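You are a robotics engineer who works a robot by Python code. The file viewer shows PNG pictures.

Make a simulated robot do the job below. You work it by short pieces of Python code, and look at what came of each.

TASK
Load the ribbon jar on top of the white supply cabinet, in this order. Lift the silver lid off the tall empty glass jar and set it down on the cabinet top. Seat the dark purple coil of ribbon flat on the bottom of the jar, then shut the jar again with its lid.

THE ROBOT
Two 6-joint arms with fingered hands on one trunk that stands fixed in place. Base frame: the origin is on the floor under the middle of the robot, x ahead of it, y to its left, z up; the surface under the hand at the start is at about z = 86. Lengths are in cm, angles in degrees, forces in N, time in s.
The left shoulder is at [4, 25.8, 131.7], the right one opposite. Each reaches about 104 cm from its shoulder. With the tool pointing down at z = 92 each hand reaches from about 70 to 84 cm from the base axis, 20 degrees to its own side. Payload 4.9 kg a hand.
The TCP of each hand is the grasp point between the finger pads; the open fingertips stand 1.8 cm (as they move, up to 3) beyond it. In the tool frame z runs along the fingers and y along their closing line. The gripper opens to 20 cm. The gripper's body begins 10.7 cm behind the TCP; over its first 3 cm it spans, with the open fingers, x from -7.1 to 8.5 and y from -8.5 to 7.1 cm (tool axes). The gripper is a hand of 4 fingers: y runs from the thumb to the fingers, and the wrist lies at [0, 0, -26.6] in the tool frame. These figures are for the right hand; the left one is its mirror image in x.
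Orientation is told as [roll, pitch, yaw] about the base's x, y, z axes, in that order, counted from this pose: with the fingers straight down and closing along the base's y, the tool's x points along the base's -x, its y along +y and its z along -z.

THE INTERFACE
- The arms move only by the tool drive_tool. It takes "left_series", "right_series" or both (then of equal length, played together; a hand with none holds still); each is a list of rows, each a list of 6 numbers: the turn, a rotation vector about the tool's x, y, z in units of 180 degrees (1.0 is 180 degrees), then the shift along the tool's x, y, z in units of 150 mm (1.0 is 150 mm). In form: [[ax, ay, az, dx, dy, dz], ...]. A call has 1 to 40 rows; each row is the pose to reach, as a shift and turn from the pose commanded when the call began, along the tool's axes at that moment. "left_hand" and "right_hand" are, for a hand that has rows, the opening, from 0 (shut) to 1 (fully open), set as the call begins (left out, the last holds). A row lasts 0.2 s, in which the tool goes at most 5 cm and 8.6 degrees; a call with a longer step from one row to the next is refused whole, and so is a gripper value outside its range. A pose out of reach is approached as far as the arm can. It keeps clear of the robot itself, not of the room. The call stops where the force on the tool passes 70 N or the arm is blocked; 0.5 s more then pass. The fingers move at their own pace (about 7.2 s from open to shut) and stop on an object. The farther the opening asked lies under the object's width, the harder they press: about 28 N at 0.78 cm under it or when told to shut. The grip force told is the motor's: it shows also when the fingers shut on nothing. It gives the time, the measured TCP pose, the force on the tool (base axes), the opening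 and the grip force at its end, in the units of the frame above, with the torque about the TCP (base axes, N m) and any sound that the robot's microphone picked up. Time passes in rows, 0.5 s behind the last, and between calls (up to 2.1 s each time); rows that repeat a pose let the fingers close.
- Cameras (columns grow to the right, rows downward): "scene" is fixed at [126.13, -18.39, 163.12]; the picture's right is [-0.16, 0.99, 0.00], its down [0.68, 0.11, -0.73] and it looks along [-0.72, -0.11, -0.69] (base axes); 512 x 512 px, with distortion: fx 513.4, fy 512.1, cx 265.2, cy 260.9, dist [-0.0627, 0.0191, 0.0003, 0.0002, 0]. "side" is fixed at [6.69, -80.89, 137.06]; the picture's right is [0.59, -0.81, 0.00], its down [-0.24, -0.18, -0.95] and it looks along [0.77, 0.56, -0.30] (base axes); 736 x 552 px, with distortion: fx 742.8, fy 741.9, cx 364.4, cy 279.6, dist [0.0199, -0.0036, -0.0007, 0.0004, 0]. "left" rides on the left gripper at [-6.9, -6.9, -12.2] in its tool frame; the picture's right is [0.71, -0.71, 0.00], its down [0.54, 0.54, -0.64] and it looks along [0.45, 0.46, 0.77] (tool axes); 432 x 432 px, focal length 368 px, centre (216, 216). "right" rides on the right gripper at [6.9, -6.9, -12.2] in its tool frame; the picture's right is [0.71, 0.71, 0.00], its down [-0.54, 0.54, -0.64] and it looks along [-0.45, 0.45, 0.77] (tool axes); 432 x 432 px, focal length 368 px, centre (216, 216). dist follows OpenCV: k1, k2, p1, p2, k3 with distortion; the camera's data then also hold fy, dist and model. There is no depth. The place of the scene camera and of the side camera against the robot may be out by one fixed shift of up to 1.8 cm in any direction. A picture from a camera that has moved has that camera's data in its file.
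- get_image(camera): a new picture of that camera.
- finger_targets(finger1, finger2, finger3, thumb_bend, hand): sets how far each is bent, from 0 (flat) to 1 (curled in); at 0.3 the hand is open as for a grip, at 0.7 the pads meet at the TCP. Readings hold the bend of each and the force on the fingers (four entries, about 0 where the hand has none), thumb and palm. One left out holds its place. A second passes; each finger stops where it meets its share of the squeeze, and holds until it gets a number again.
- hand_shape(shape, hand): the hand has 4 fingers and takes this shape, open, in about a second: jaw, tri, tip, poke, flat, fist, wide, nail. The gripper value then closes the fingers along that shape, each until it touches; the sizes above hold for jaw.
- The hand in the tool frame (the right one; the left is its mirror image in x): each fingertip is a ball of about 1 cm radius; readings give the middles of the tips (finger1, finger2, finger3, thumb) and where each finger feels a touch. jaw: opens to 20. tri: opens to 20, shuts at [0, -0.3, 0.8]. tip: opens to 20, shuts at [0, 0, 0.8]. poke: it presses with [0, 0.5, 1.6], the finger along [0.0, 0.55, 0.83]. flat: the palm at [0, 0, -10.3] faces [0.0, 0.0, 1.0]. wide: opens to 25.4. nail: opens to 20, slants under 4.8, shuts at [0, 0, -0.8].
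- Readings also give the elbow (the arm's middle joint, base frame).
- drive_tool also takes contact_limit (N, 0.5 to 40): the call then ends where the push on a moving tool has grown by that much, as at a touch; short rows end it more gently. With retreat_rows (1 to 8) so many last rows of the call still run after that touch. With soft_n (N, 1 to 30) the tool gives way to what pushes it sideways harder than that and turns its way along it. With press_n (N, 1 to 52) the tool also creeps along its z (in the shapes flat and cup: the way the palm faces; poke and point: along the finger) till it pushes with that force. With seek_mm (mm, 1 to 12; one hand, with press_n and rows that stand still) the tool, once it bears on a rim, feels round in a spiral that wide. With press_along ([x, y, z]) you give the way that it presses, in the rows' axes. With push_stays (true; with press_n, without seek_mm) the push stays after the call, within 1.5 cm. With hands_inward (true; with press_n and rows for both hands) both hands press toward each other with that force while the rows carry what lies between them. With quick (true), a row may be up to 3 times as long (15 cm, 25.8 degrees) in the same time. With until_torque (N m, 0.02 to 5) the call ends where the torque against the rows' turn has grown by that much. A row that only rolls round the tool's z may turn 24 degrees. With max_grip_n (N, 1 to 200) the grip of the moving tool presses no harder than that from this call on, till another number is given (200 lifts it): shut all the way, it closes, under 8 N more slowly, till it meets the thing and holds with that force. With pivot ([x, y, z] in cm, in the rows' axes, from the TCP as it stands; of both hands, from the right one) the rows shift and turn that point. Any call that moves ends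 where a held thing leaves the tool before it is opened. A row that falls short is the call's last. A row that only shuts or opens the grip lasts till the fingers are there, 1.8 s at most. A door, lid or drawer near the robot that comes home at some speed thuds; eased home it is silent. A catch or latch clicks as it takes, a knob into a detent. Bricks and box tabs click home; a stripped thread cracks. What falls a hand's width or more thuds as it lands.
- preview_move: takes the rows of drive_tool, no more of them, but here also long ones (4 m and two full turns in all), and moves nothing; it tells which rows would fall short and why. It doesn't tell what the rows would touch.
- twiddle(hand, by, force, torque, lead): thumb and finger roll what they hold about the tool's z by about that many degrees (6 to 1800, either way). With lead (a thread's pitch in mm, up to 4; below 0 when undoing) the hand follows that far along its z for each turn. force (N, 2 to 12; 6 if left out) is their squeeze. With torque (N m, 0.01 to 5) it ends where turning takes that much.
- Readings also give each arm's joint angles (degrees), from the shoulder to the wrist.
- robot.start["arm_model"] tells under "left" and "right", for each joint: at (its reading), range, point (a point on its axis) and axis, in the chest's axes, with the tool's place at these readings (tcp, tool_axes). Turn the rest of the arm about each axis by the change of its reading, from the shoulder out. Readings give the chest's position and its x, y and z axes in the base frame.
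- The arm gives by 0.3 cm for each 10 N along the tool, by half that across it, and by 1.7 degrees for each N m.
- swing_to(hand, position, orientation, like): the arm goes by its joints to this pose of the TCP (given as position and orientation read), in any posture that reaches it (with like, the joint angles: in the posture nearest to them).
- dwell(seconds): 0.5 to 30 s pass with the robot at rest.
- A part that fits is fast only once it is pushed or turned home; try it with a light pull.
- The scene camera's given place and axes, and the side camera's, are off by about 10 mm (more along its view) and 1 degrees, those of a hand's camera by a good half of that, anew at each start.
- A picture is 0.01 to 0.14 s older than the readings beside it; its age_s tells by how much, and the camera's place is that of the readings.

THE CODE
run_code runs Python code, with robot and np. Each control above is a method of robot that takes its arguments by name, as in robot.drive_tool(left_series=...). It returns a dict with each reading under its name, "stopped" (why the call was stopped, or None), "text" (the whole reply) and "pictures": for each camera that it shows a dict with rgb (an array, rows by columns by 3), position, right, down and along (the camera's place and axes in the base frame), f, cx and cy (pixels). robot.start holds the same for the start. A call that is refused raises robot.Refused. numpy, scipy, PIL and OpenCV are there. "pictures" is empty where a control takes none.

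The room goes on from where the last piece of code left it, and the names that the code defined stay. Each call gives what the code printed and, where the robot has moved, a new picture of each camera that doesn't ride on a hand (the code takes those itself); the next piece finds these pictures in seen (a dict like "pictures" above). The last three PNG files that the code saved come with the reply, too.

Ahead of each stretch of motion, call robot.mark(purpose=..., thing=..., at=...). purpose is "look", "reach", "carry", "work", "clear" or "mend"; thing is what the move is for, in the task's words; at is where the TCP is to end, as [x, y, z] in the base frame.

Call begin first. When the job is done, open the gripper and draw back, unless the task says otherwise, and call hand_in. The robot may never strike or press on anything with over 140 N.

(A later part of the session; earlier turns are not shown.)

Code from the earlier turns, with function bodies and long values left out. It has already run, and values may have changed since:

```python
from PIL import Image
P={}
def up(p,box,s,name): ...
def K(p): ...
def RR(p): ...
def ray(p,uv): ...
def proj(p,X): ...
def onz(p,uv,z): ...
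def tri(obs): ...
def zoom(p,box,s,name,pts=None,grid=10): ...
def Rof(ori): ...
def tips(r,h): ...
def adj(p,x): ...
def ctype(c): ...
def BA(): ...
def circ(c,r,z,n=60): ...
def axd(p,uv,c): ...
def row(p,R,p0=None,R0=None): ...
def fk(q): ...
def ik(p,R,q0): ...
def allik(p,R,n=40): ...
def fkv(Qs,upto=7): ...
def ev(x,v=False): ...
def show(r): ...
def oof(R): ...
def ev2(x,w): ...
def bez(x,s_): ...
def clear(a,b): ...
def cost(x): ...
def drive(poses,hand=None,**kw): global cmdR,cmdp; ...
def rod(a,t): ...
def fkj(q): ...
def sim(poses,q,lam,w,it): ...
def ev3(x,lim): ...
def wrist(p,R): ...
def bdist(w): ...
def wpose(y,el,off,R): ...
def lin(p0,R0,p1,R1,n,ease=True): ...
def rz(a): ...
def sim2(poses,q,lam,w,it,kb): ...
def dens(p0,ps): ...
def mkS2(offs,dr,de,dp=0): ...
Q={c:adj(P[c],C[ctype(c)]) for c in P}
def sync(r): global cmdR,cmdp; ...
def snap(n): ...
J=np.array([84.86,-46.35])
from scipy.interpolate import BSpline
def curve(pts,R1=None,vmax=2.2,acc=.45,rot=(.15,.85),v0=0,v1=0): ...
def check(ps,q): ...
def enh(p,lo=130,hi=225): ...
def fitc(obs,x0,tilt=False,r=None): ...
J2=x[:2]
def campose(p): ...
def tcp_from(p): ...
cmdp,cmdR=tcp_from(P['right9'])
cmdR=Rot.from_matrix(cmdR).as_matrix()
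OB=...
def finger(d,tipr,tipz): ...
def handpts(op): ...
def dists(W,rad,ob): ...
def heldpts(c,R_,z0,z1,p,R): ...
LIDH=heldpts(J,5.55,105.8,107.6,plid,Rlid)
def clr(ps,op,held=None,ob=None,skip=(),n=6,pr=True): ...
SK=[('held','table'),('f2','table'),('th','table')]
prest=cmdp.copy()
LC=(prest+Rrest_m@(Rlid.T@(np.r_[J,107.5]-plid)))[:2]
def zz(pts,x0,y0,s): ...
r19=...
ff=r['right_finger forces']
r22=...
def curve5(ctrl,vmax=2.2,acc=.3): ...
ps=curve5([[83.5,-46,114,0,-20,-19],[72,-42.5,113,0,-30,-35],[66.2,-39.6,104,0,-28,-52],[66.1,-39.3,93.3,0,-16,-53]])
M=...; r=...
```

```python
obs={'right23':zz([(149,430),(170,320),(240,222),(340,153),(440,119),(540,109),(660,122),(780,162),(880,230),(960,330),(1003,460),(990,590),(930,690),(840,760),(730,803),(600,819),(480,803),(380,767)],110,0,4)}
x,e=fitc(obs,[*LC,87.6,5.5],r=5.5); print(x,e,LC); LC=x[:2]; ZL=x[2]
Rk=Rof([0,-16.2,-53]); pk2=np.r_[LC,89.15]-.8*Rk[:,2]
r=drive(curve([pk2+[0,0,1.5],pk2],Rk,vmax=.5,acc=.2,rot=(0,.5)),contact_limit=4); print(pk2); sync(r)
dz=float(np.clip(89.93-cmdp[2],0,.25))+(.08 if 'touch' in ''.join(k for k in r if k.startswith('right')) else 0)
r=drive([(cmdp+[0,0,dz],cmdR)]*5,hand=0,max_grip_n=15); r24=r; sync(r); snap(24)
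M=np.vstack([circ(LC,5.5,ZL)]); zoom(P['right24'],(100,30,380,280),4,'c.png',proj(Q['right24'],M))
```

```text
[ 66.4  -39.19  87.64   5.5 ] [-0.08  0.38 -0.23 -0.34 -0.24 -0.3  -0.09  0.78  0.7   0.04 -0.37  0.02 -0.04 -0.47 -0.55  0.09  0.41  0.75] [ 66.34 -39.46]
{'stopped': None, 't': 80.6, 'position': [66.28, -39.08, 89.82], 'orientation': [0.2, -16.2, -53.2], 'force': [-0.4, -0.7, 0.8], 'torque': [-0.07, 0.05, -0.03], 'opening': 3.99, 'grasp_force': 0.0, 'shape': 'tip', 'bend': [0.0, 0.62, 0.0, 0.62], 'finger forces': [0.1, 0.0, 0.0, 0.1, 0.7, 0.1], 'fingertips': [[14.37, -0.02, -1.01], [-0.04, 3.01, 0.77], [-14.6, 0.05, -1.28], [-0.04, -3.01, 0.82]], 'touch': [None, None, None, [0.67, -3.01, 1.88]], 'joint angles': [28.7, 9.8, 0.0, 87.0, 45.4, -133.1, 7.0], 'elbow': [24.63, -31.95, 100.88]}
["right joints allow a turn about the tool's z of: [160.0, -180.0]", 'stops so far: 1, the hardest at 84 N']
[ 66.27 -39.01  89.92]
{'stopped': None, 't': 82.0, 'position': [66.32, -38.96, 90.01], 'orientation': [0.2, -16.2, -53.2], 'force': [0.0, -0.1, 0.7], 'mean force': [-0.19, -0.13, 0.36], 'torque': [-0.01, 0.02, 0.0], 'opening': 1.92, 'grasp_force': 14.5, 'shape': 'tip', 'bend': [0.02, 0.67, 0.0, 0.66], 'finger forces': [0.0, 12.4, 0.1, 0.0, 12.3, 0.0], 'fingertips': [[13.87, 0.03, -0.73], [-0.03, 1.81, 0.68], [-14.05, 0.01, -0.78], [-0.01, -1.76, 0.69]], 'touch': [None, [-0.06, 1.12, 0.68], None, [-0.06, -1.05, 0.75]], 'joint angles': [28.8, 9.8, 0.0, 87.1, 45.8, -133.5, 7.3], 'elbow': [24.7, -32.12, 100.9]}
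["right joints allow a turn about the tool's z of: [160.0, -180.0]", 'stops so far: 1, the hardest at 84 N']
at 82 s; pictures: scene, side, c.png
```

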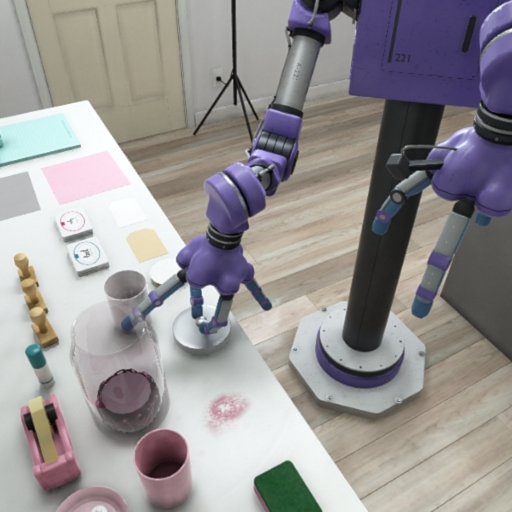

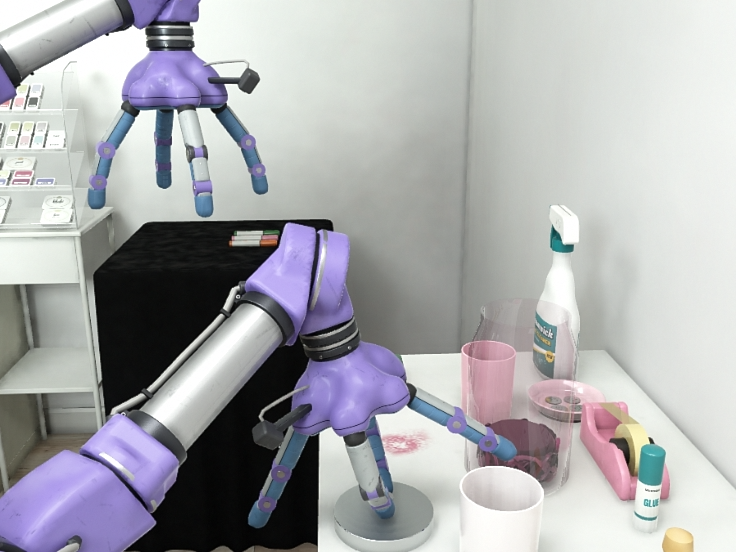

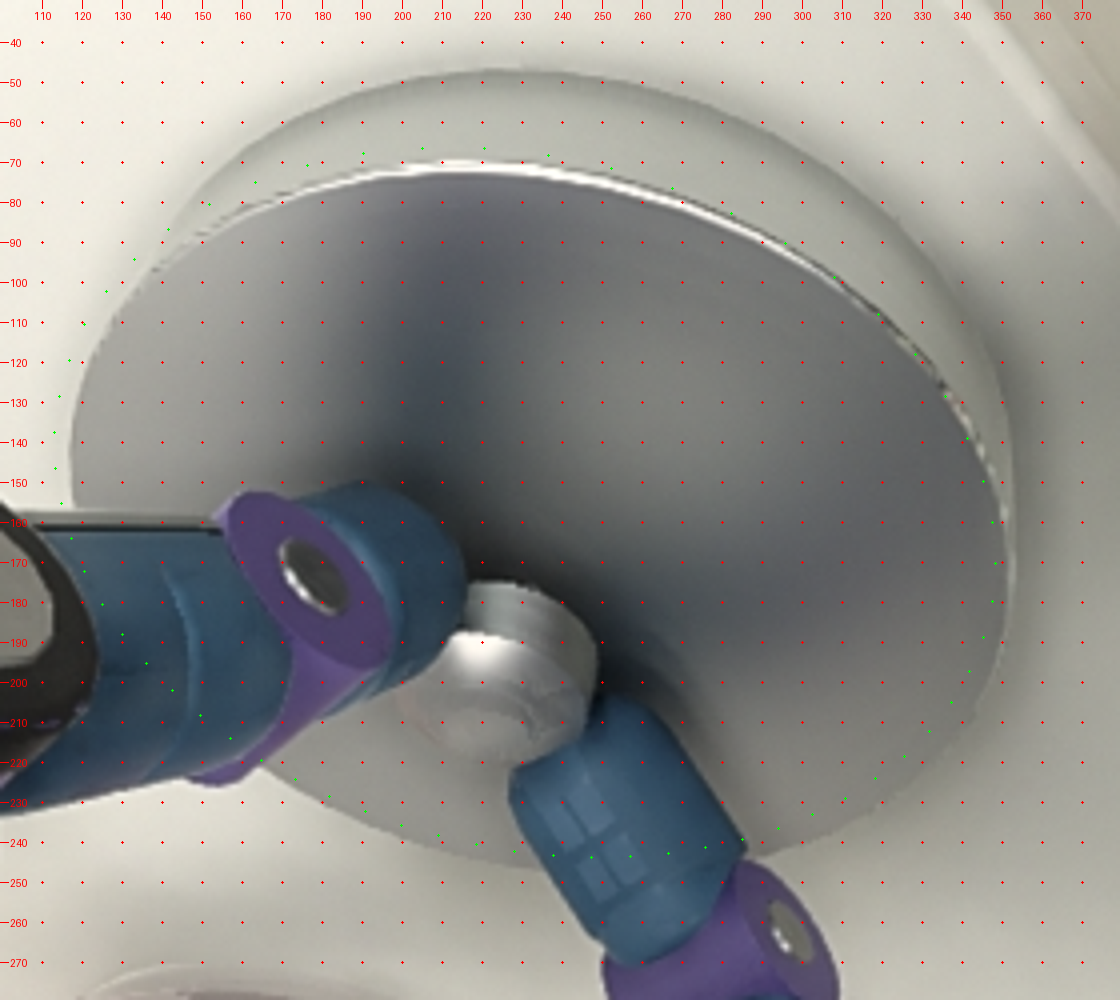

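```python
for ctrl in ([[66.3,-39,93.5,0,-16,-53],[66.3,-39.2,104,0,-23,-53],[71.5,-40,115,0,-27,-40],[80,-44.5,115,0,-20,-22],[84.6,-46.3,114.6,0,-16.2,-14.2],[84.63,-46.3,112.6,0,-16.2,-14.2]],):
    ps=curve5(ctrl,vmax=2.4); c=clr(ps[5:],2,LIDH,{k:v for k,v in OB.items() if k not in('lid','knob')}); ok=check(ps,r24['right_joint angles'])
if ok and c>1.4:
    robot.mark(purpose='carry',thing='silver lid',at=[84.63,-46.3,109.55])
    r=drive(ps); r25=r; sync(r); snap(25)
    M=np.vstack([circ(J,5.11,107.15),circ(J,5.5,cmdp[2]-2.2)])
    zoom(P['side25'],(460,235,600,350),7,'a.png',proj(Q['side25'],M)); zoom(P['scene25'],(50,265,160,365),8,'b.png',proj(Q['scene25'],M)); zoom(P['right25'],(100,0,380,270),4,'c.png',proj(Q['right25'],M))
```

```text
[(('held', 'jar'), (1.6, 20)), (('near', 'jar'), (3.2, 20)), (('far', 'jar'), (3.3, 0)), (('f2', 'jar'), (3.4, 20)), (('th', 'jar'), (3.4, 20)), (('far', 'whitecup'), (3.8, 0))]
26 qmin [  29.    8.    0.   31.   41. -162.  -51.    0.] qmax [  79.   15.    0.   95.   61. -115.   20.    0.] every row is in reach
{'stopped': None, 't': 87.7, 'position': [84.7, -46.27, 112.53], 'orientation': [0.1, -15.8, -14.2], 'force': [0.4, 0.0, -0.5], 'torque': [-0.01, -0.01, 0.01], 'opening': 1.93, 'grasp_force': 15.1, 'shape': 'tip', 'bend': [0.19, 0.67, 0.26, 0.66], 'finger forces': [0.0, 12.9, 0.0, 0.1, 12.9, 0.1], 'fingertips': [[12.4, -0.01, 0.3], [-0.03, 1.81, 0.68], [-11.56, 0.0, 0.62], [0.04, -1.74, 0.66]], 'touch': [None, [-0.03, 1.1, 0.76], None, [-0.04, -1.07, 0.73]], 'joint angles': [79.5, 14.7, 0.0, 29.0, 40.3, -113.9, -51.9], 'elbow': [40.0, -35.0, 128.12]}
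["right joints allow a turn about the tool's z of: [220.0, -120.0]", 'stops so far: 1, the hardest at 84 N']
at 88 s; pictures: scene, side, a.png, b.png, c.png
```

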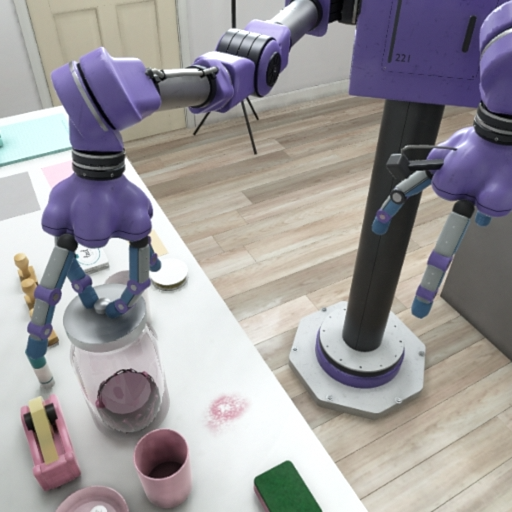

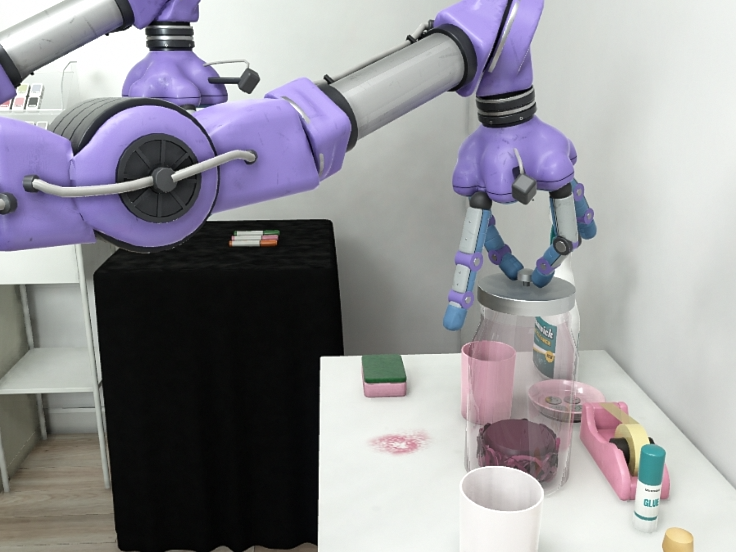

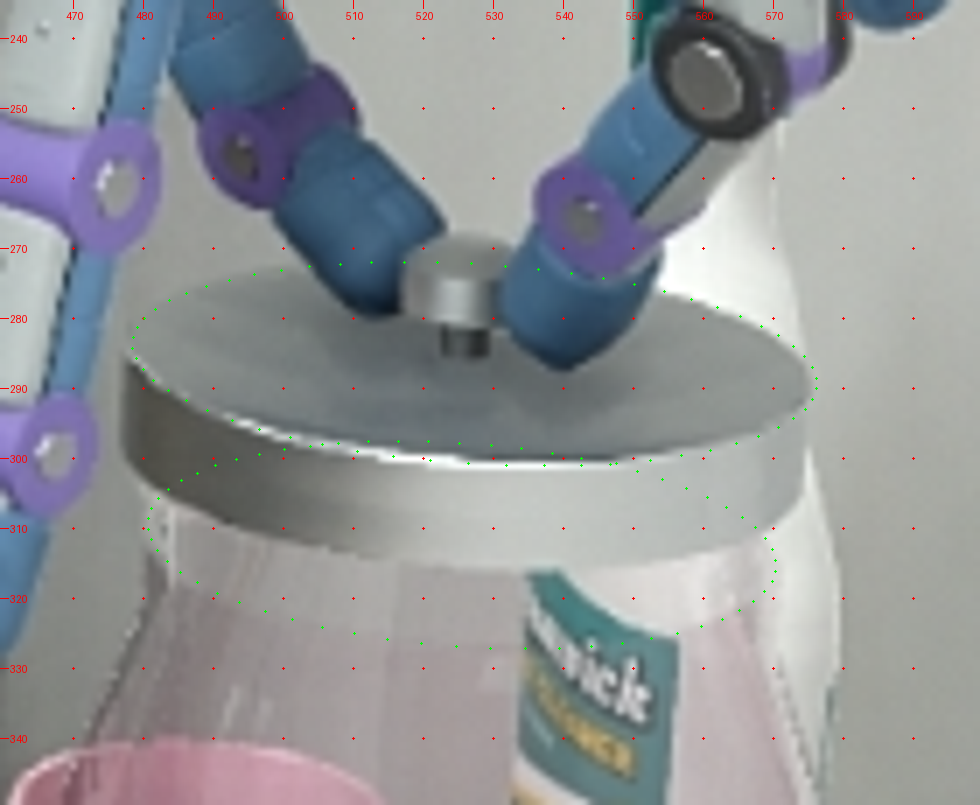

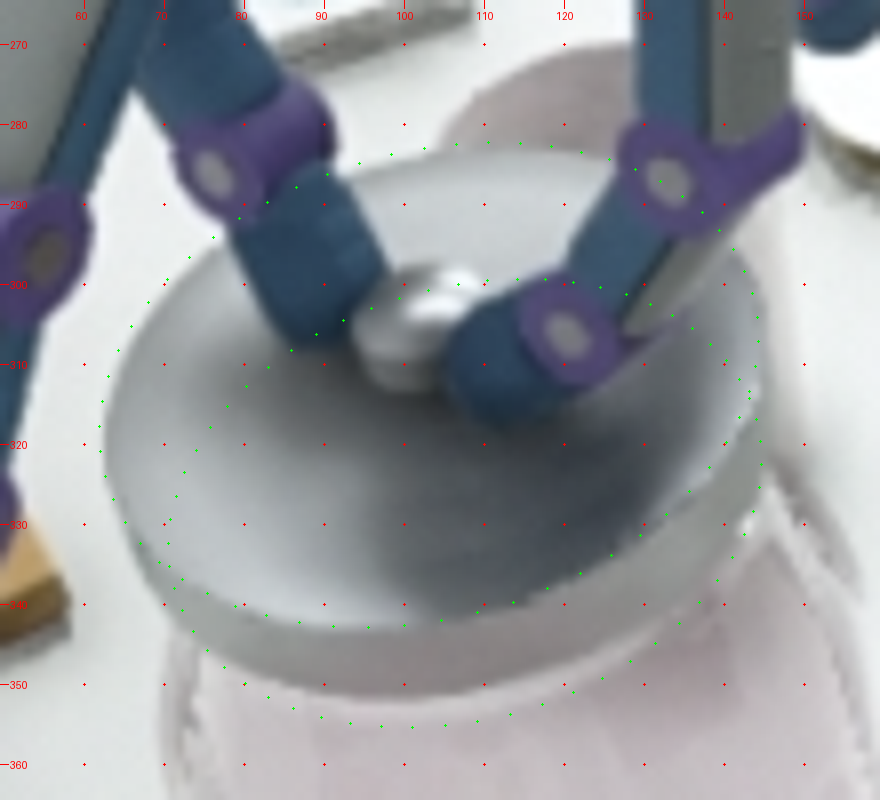

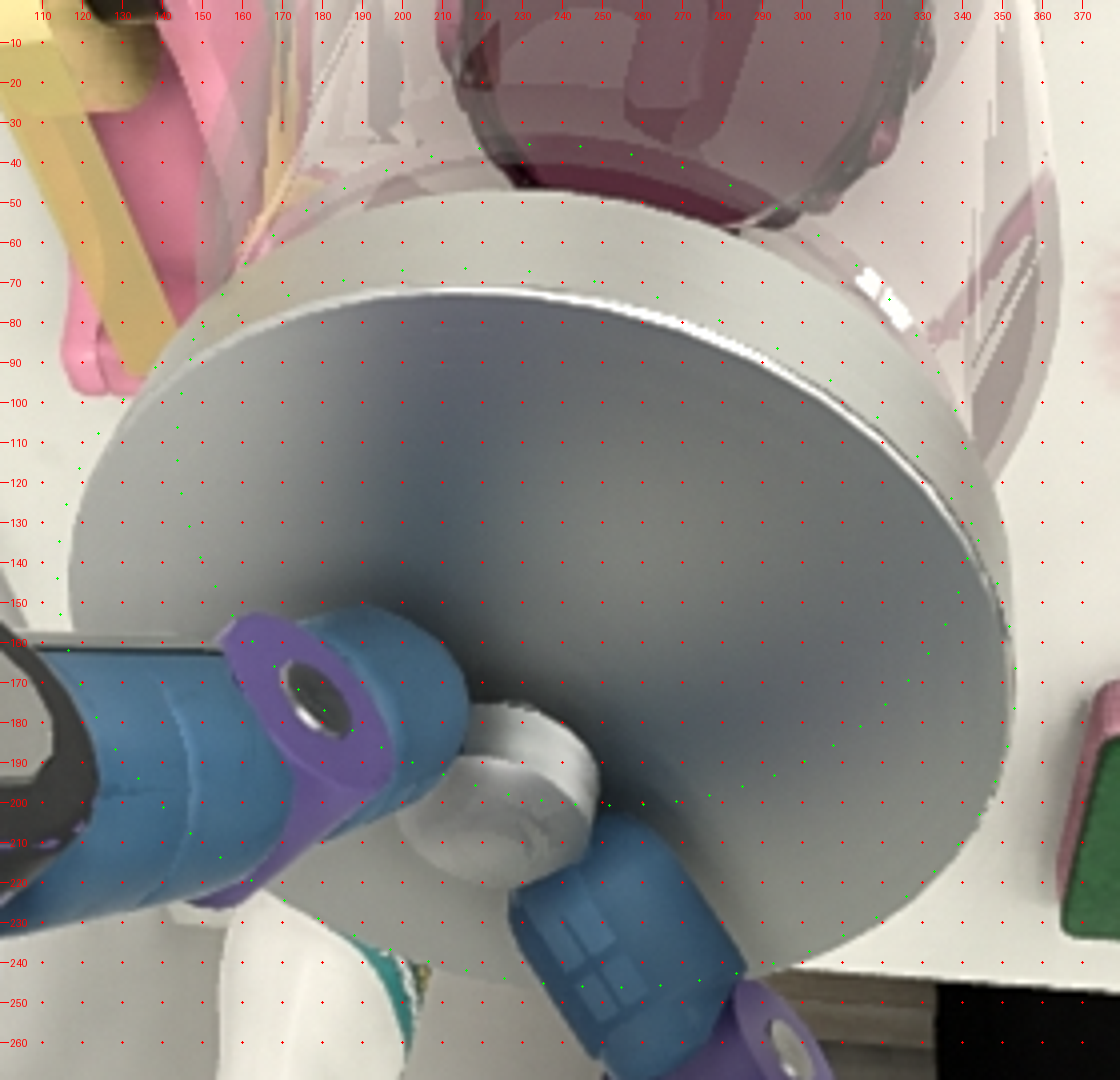

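```python
obs={'right25':zz([(68,590),(88,480),(160,380),(250,325),(350,298),(470,289),(600,303),(720,342),(830,405),(930,500),(995,610),(1012,720),(985,810),(920,885),(840,940),(780,965),(490,976),(380,948),(290,905)],100,0,4),
'scene25':zz([(105,440),(130,345),(190,260),(380,168),(500,147),(600,158),(745,270),(755,400),(700,490),(600,565),(480,614),(360,628),(240,610),(150,555)],50,265,8),
'side25':zz([(124,345),(160,300),(230,275),(690,300),(770,335),(812,385),(770,425),(680,452),(560,465),(430,460),(300,437),(190,402)],460,235,7)}
x,e=fitc(obs,[*J,110.3,5.5,0,0],True); print(x,e); xl=x
xr,e=fitc({'right22':zz([(96,360),(105,440),(145,525),(215,610),(290,672),(520,748),(600,752),(900,615),(935,530),(938,450),(845,265),(815,226),(717,159),(672,136),(250,138),(190,180)],110,30,4)},[*J,107.15,5.11],r=5.11); print(xr,e)
print(fitc({'right25':obs['right25']},[*J,110.3,5.5],r=xl[3])[0])
```

```text
[ 84.97 -46.27 110.33   5.46   0.01  -0.  ] [-0.48 -0.1   0.93  0.88 -0.07 -0.41 -0.09 -0.19 -0.58 -0.97 -0.1   0.85  0.65 -0.72 -0.46 -0.24 -0.48  0.39  0.29 -0.1  -0.08  0.61 -0.53  0.1
  0.41  0.32  0.83  0.47 -0.29 -0.43 -0.61 -0.24  0.06  1.44  0.44  0.38  0.11 -0.13  0.05 -0.34 -0.01  0.52  0.65  0.39  0.64]
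[ 84.71 -46.34 107.27   5.11] [ 0.19  0.33 -0.23 -0.1   0.91 -0.28 -0.32  0.44 -0.05 -0.38 -1.21  0.5   0.35  0.67 -0.16 -0.67]
[ 84.99 -46.27 110.31   5.5 ]
at 88 s; pictures: none, as the robot has not moved
```

```python
J3=np.array([84.8,-46.33]); xy=cmdp[:2]+J3-xl[:2]; Rl=Rof([0.1,-16.2,-14.2])
r=drive(curve([[*xy,112.1],[*xy,111],[*xy,109.25]],Rl,vmax=.3,acc=.15,rot=(0,.4)),contact_limit=3); r26=r; sync(r); snap(26)
M=circ(J3,5.48,107.38)
zoom(P['side26'],(460,235,600,350),7,'a.png',proj(Q['side26'],M)); zoom(P['scene26'],(55,270,165,370),8,'b.png',proj(Q['scene26'],M)); zoom(P['right26'],(60,0,400,340),3,'c.png',proj(Q['right26'],M),grid=0)
```

```text
{'stopped': "stopped in row 13 (right hand): the force on the tool changed by as much as was asked; the commanded pose now lies on the row's line, as far along as the tool got", 't': 90.9, 'position': [84.49, -46.36, 109.44], 'orientation': [0.0, -16.4, -14.2], 'force': [-0.4, -0.5, 0.1], 'torque': [0.03, 0.04, 0.04], 'opening': 1.92, 'grasp_force': 15.3, 'shape': 'tip', 'bend': [0.19, 0.67, 0.26, 0.66], 'finger forces': [0.0, 13.4, 0.1, 0.0, 13.5, 0.0], 'fingertips': [[12.4, -0.01, 0.3], [-0.03, 1.81, 0.68], [-11.56, 0.0, 0.62], [0.04, -1.74, 0.66]], 'touch': [None, [0.02, 1.06, 0.71], None, [0.05, -0.91, 0.68]], 'joint angles': [75.0, 15.0, 0.0, 33.1, 40.7, -112.7, -52.1], 'elbow': [39.65, -35.41, 125.44]}
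["right joints allow a turn about the tool's z of: [220.0, -120.0]", 'stops so far: 1, the hardest at 84 N', "stopped in row 13 (right hand): the force on the tool changed by as much as was asked; the commanded pose now lies on the row's line, as far along as the tool got"]
at 91 s; pictures: scene, side, a.png, b.png, c.png
```

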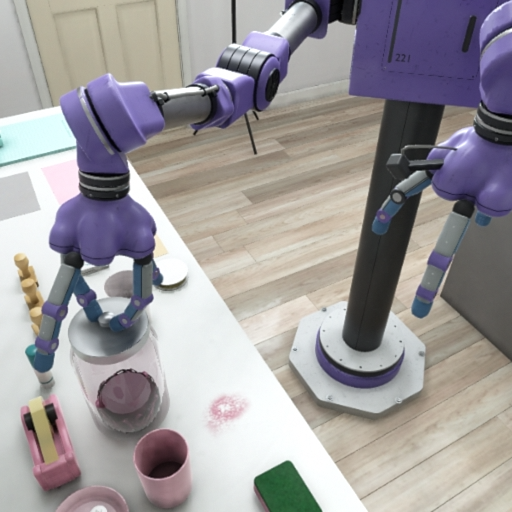

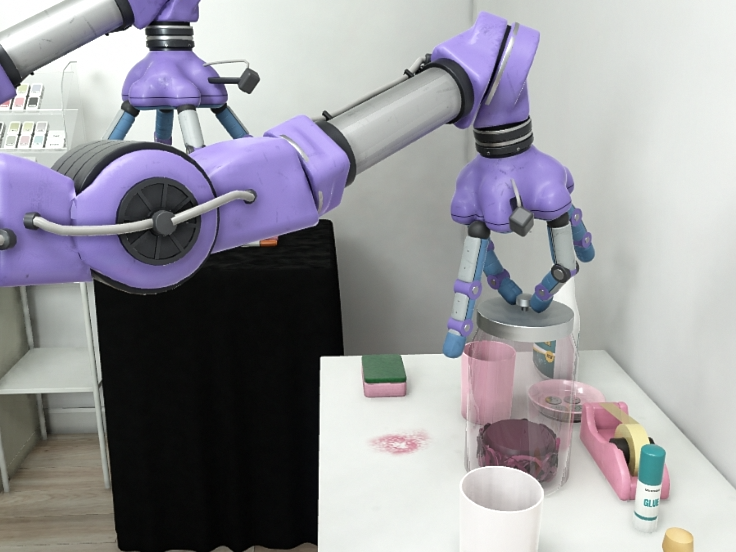

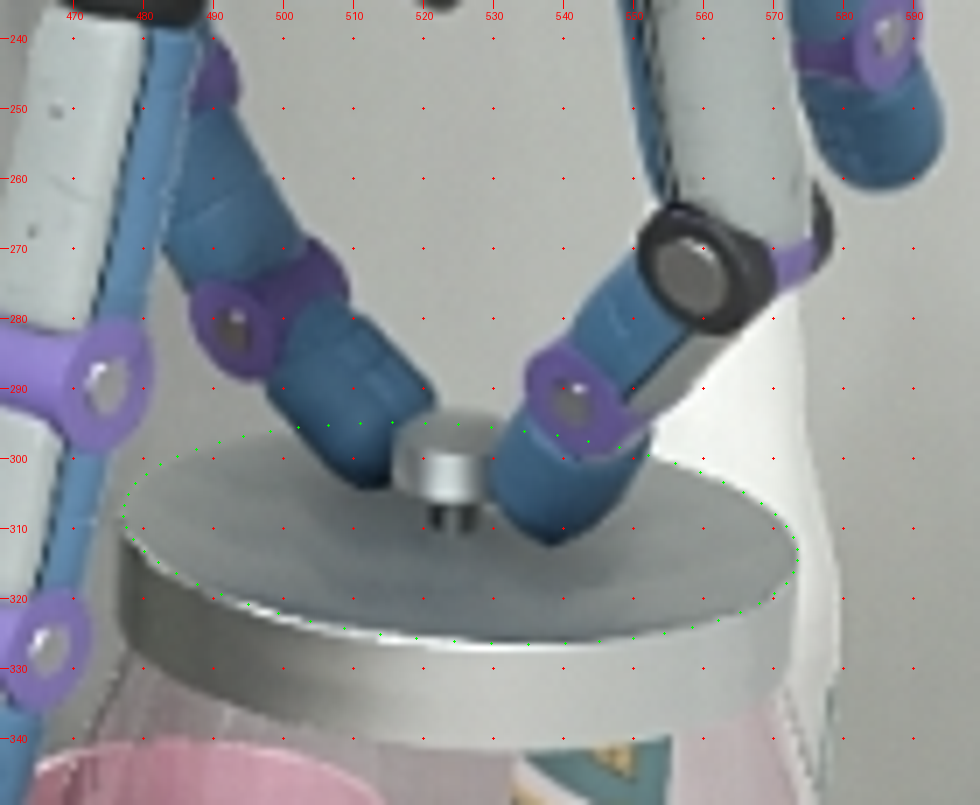

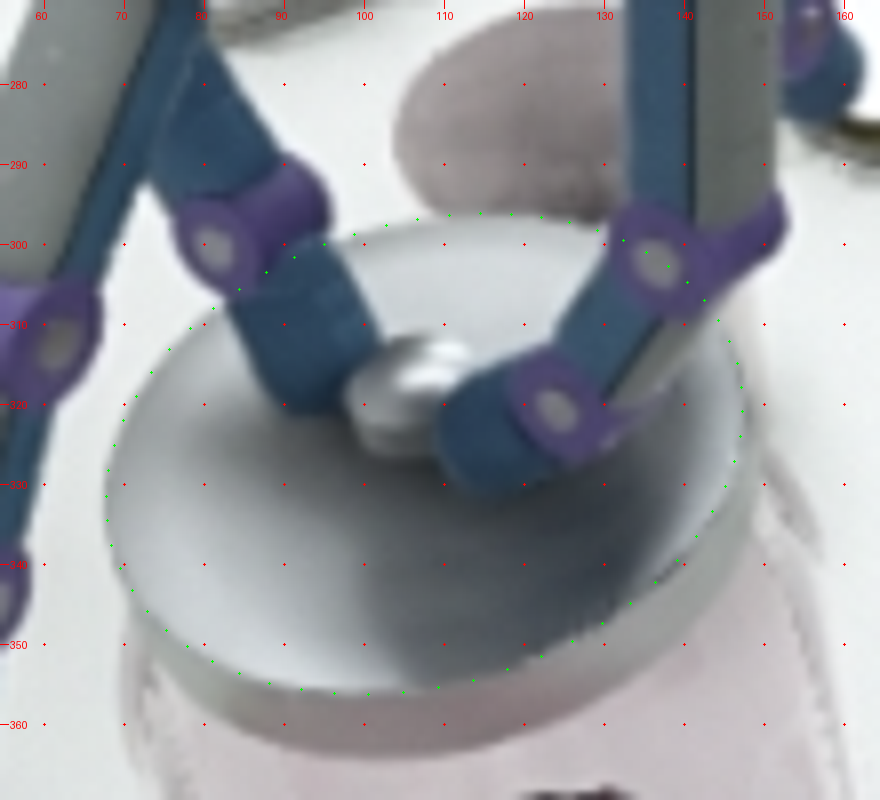

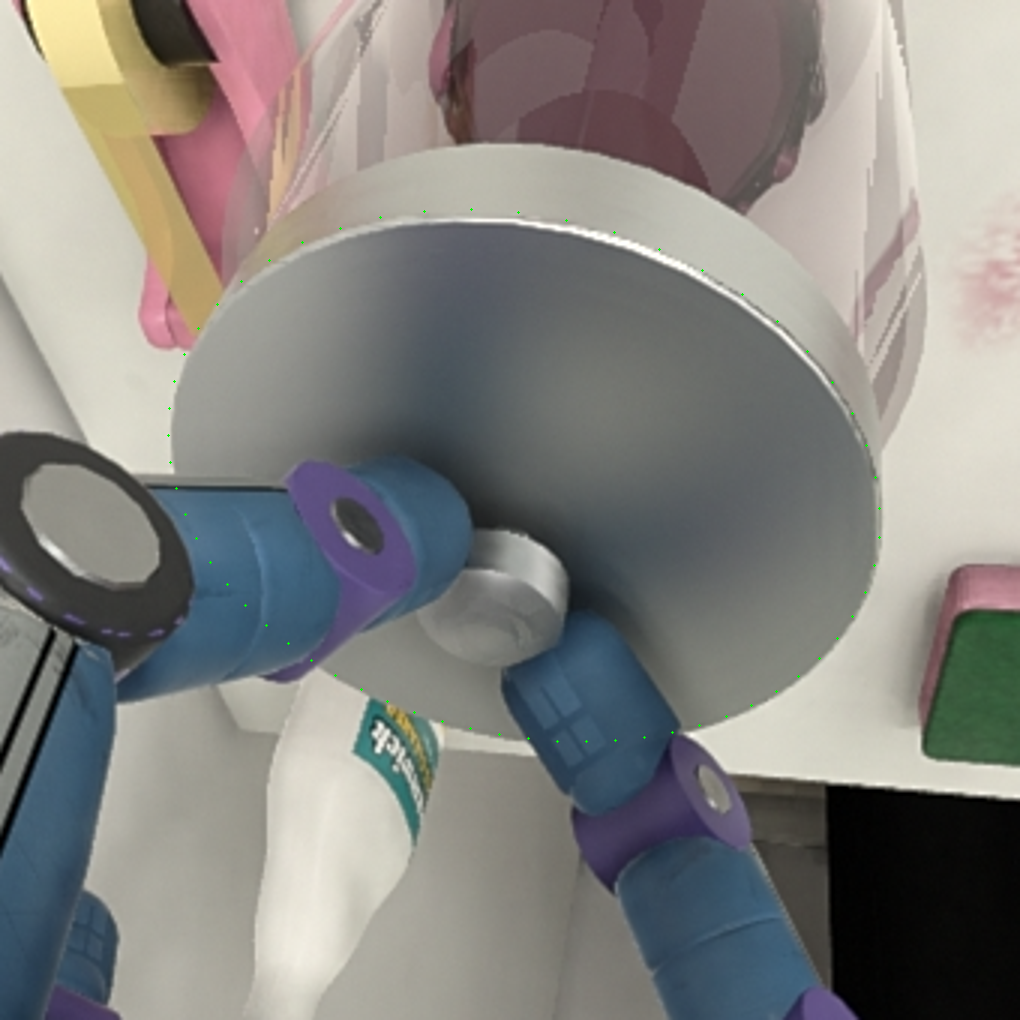

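```python
OB.pop('lid');OB.pop('knob'); OB['jar']=(tuple(J3),6.45,107.55); OB['knob']=(tuple(J3),1.1,109.3)
robot.mark(purpose='clear',thing='silver lid',at=[78,-45,124])
r=drive([(cmdp+[0,0,0],cmdR)]*2,hand=.25)
ps=curve5([[84.3,-46.3,114,0,-17,-14.2],[82.5,-46,120,0,-22,-14.2],[78,-45,124,0,-30,-14.2]],vmax=2,acc=.35)
c=min(clr(ps[3:],5),clr(ps[3:],20))
if r['right_opening']>4 and check(ps,r['right_joint angles']) and c>1:
    r=drive(ps,hand=1)
snap(27)
a_=np.hstack([P['side']['rgb'][270:552,300:736],P['side27']['rgb'][270:552,300:736]]); Image.fromarray(a_).resize((1744,564),Image.BICUBIC).save('a.png')
a_=np.hstack([P['scene']['rgb'][200:512,0:340],P['scene27']['rgb'][200:512,0:340]]); Image.fromarray(a_).resize((1360,624),Image.BICUBIC).save('b.png')
zoom(P['side27'],(440,280,610,510),5,'c.png')
```

```text
{'stopped': None, 't': 92.4, 'position': [84.5, -46.35, 109.42], 'orientation': [0.0, -16.4, -14.2], 'force': [0.2, 0.6, 0.3], 'mean force': [-0.48, -0.01, 0.29], 'torque': [0.01, 0.03, 0.01], 'opening': 5.27, 'grasp_force': 0.2, 'shape': 'tip', 'bend': [0.0, 0.6, 0.0, 0.6], 'finger forces': [0.0, 0.0, 0.0, 0.0, 0.0, 0.0], 'fingertips': [[14.54, 0.0, -1.2], [0.05, 3.52, 0.81], [-14.57, 0.01, -1.34], [0.03, -3.51, 0.83]], 'joint angles': [75.0, 15.0, 0.0, 33.1, 40.6, -112.7, -52.1], 'elbow': [39.65, -35.41, 125.44]}
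["right joints allow a turn about the tool's z of: [220.0, -120.0]", 'stops so far: 1, the hardest at 84 N']
[(('f2', 'knob'), (1.8, 0)), (('th', 'knob'), (2.0, 0)), (('f2', 'jar'), (2.5, 0)), (('th', 'jar'), (2.5, 0)), (('near', 'jar'), (3.1, 0)), (('far', 'jar'), (6.7, 0))]
[(('near', 'jar'), (3.1, 0)), (('f2', 'jar'), (4.6, 0)), (('th', 'jar'), (4.7, 0)), (('far', 'jar'), (6.7, 0)), (('near', 'knob'), (8.4, 0)), (('f2', 'knob'), (8.7, 0))]
15 qmin [  63.   15.    0.   34.   41. -141.  -52.    0.] qmax [  76.   18.    0.   76.   64. -113.  -30.    0.] every row is in reach
{'stopped': None, 't': 95.7, 'position': [78.11, -44.99, 124.23], 'orientation': [0.1, -29.9, -14.4], 'force': [-0.4, 0.4, 0.5], 'torque': [0.0, 0.02, 0.02], 'opening': 19.92, 'grasp_force': 0.1, 'shape': 'tip', 'bend': [0.0, 0.3, 0.0, 0.3], 'finger forces': [0.1, 0.0, 0.0, 0.0, 0.0, 0.0], 'fingertips': [[14.38, 0.02, -1.12], [0.02, 11.1, 0.82], [-14.57, 0.01, -1.34], [0.03, -10.94, 0.79]], 'joint angles': [63.9, 18.4, 0.0, 75.2, 63.7, -141.4, -30.0], 'elbow': [36.84, -37.52, 118.98]}
["right joints allow a turn about the tool's z of: [200.0, -140.0]", 'stops so far: 1, the hardest at 84 N']
at 96 s; pictures: scene, side, a.png, b.png, c.png
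```

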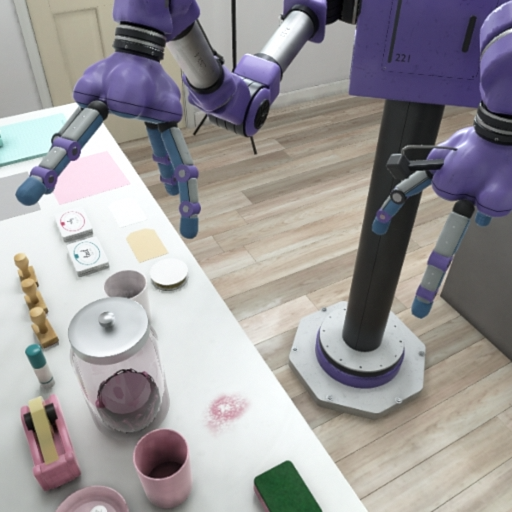

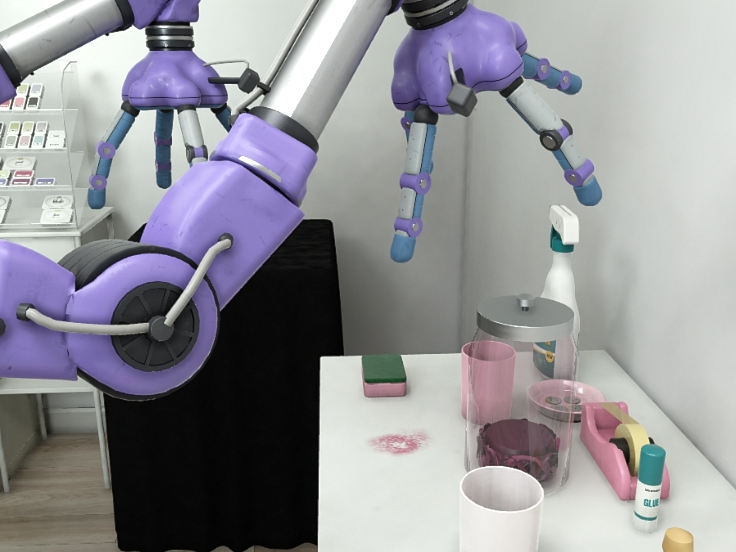

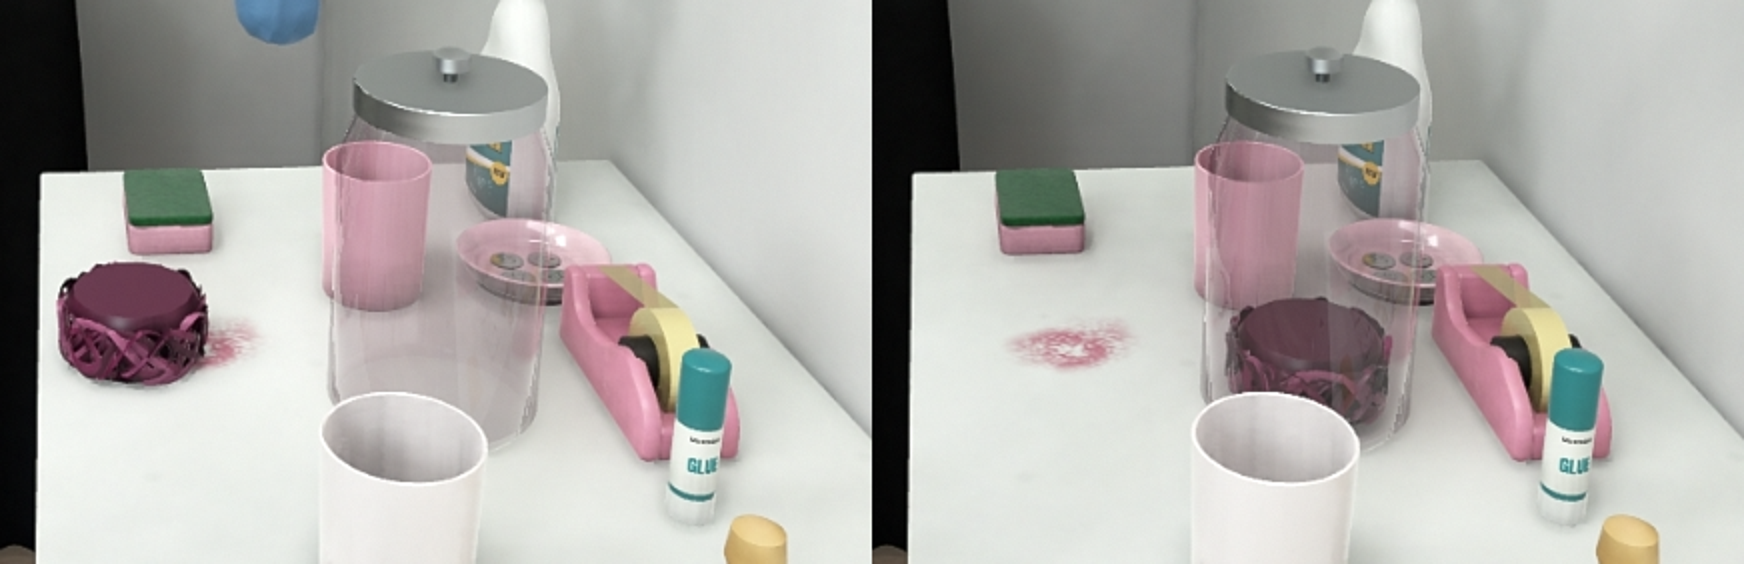

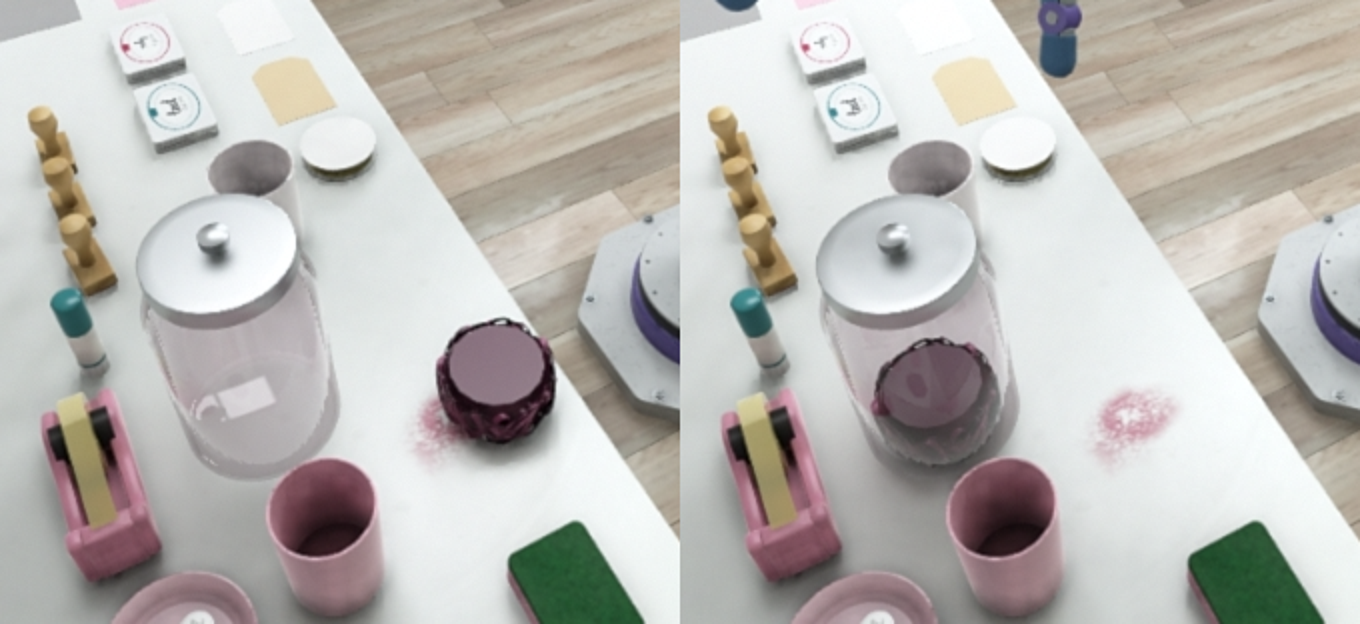

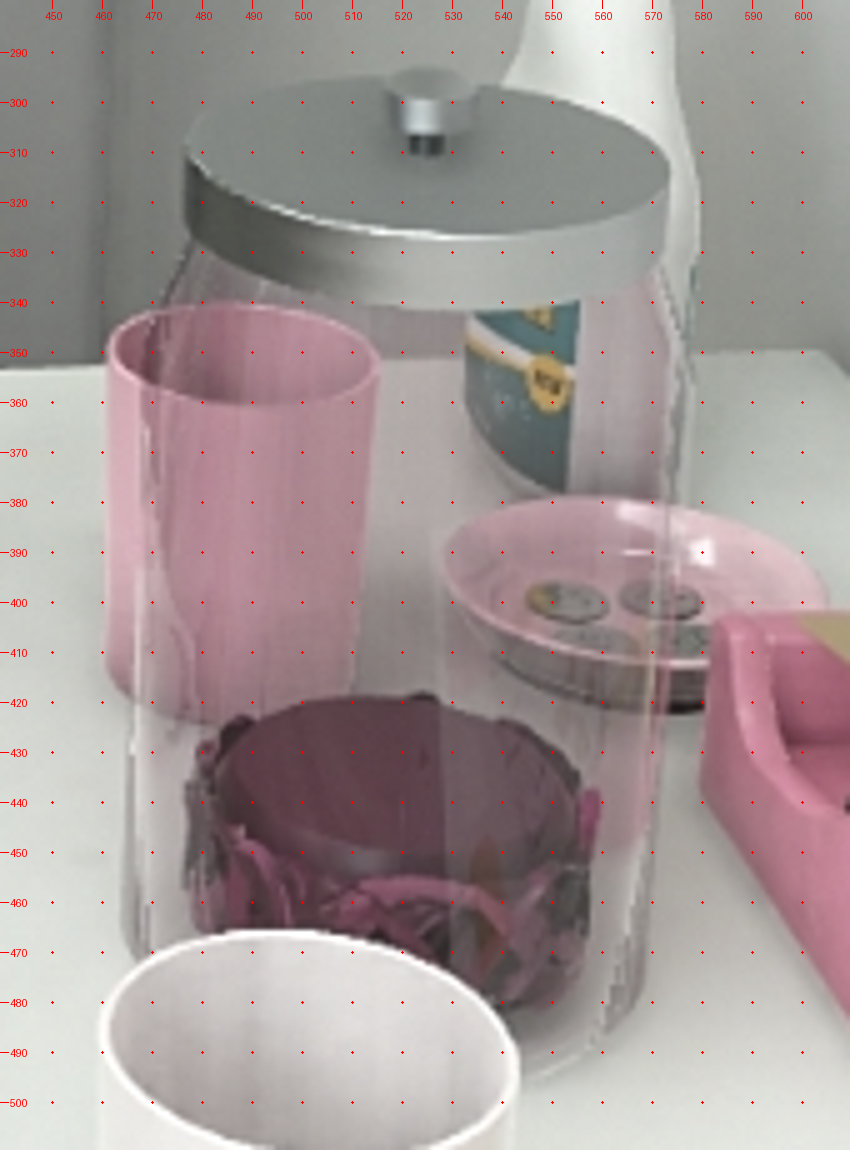

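Request:
hand_in()

```text
Handed in.
```

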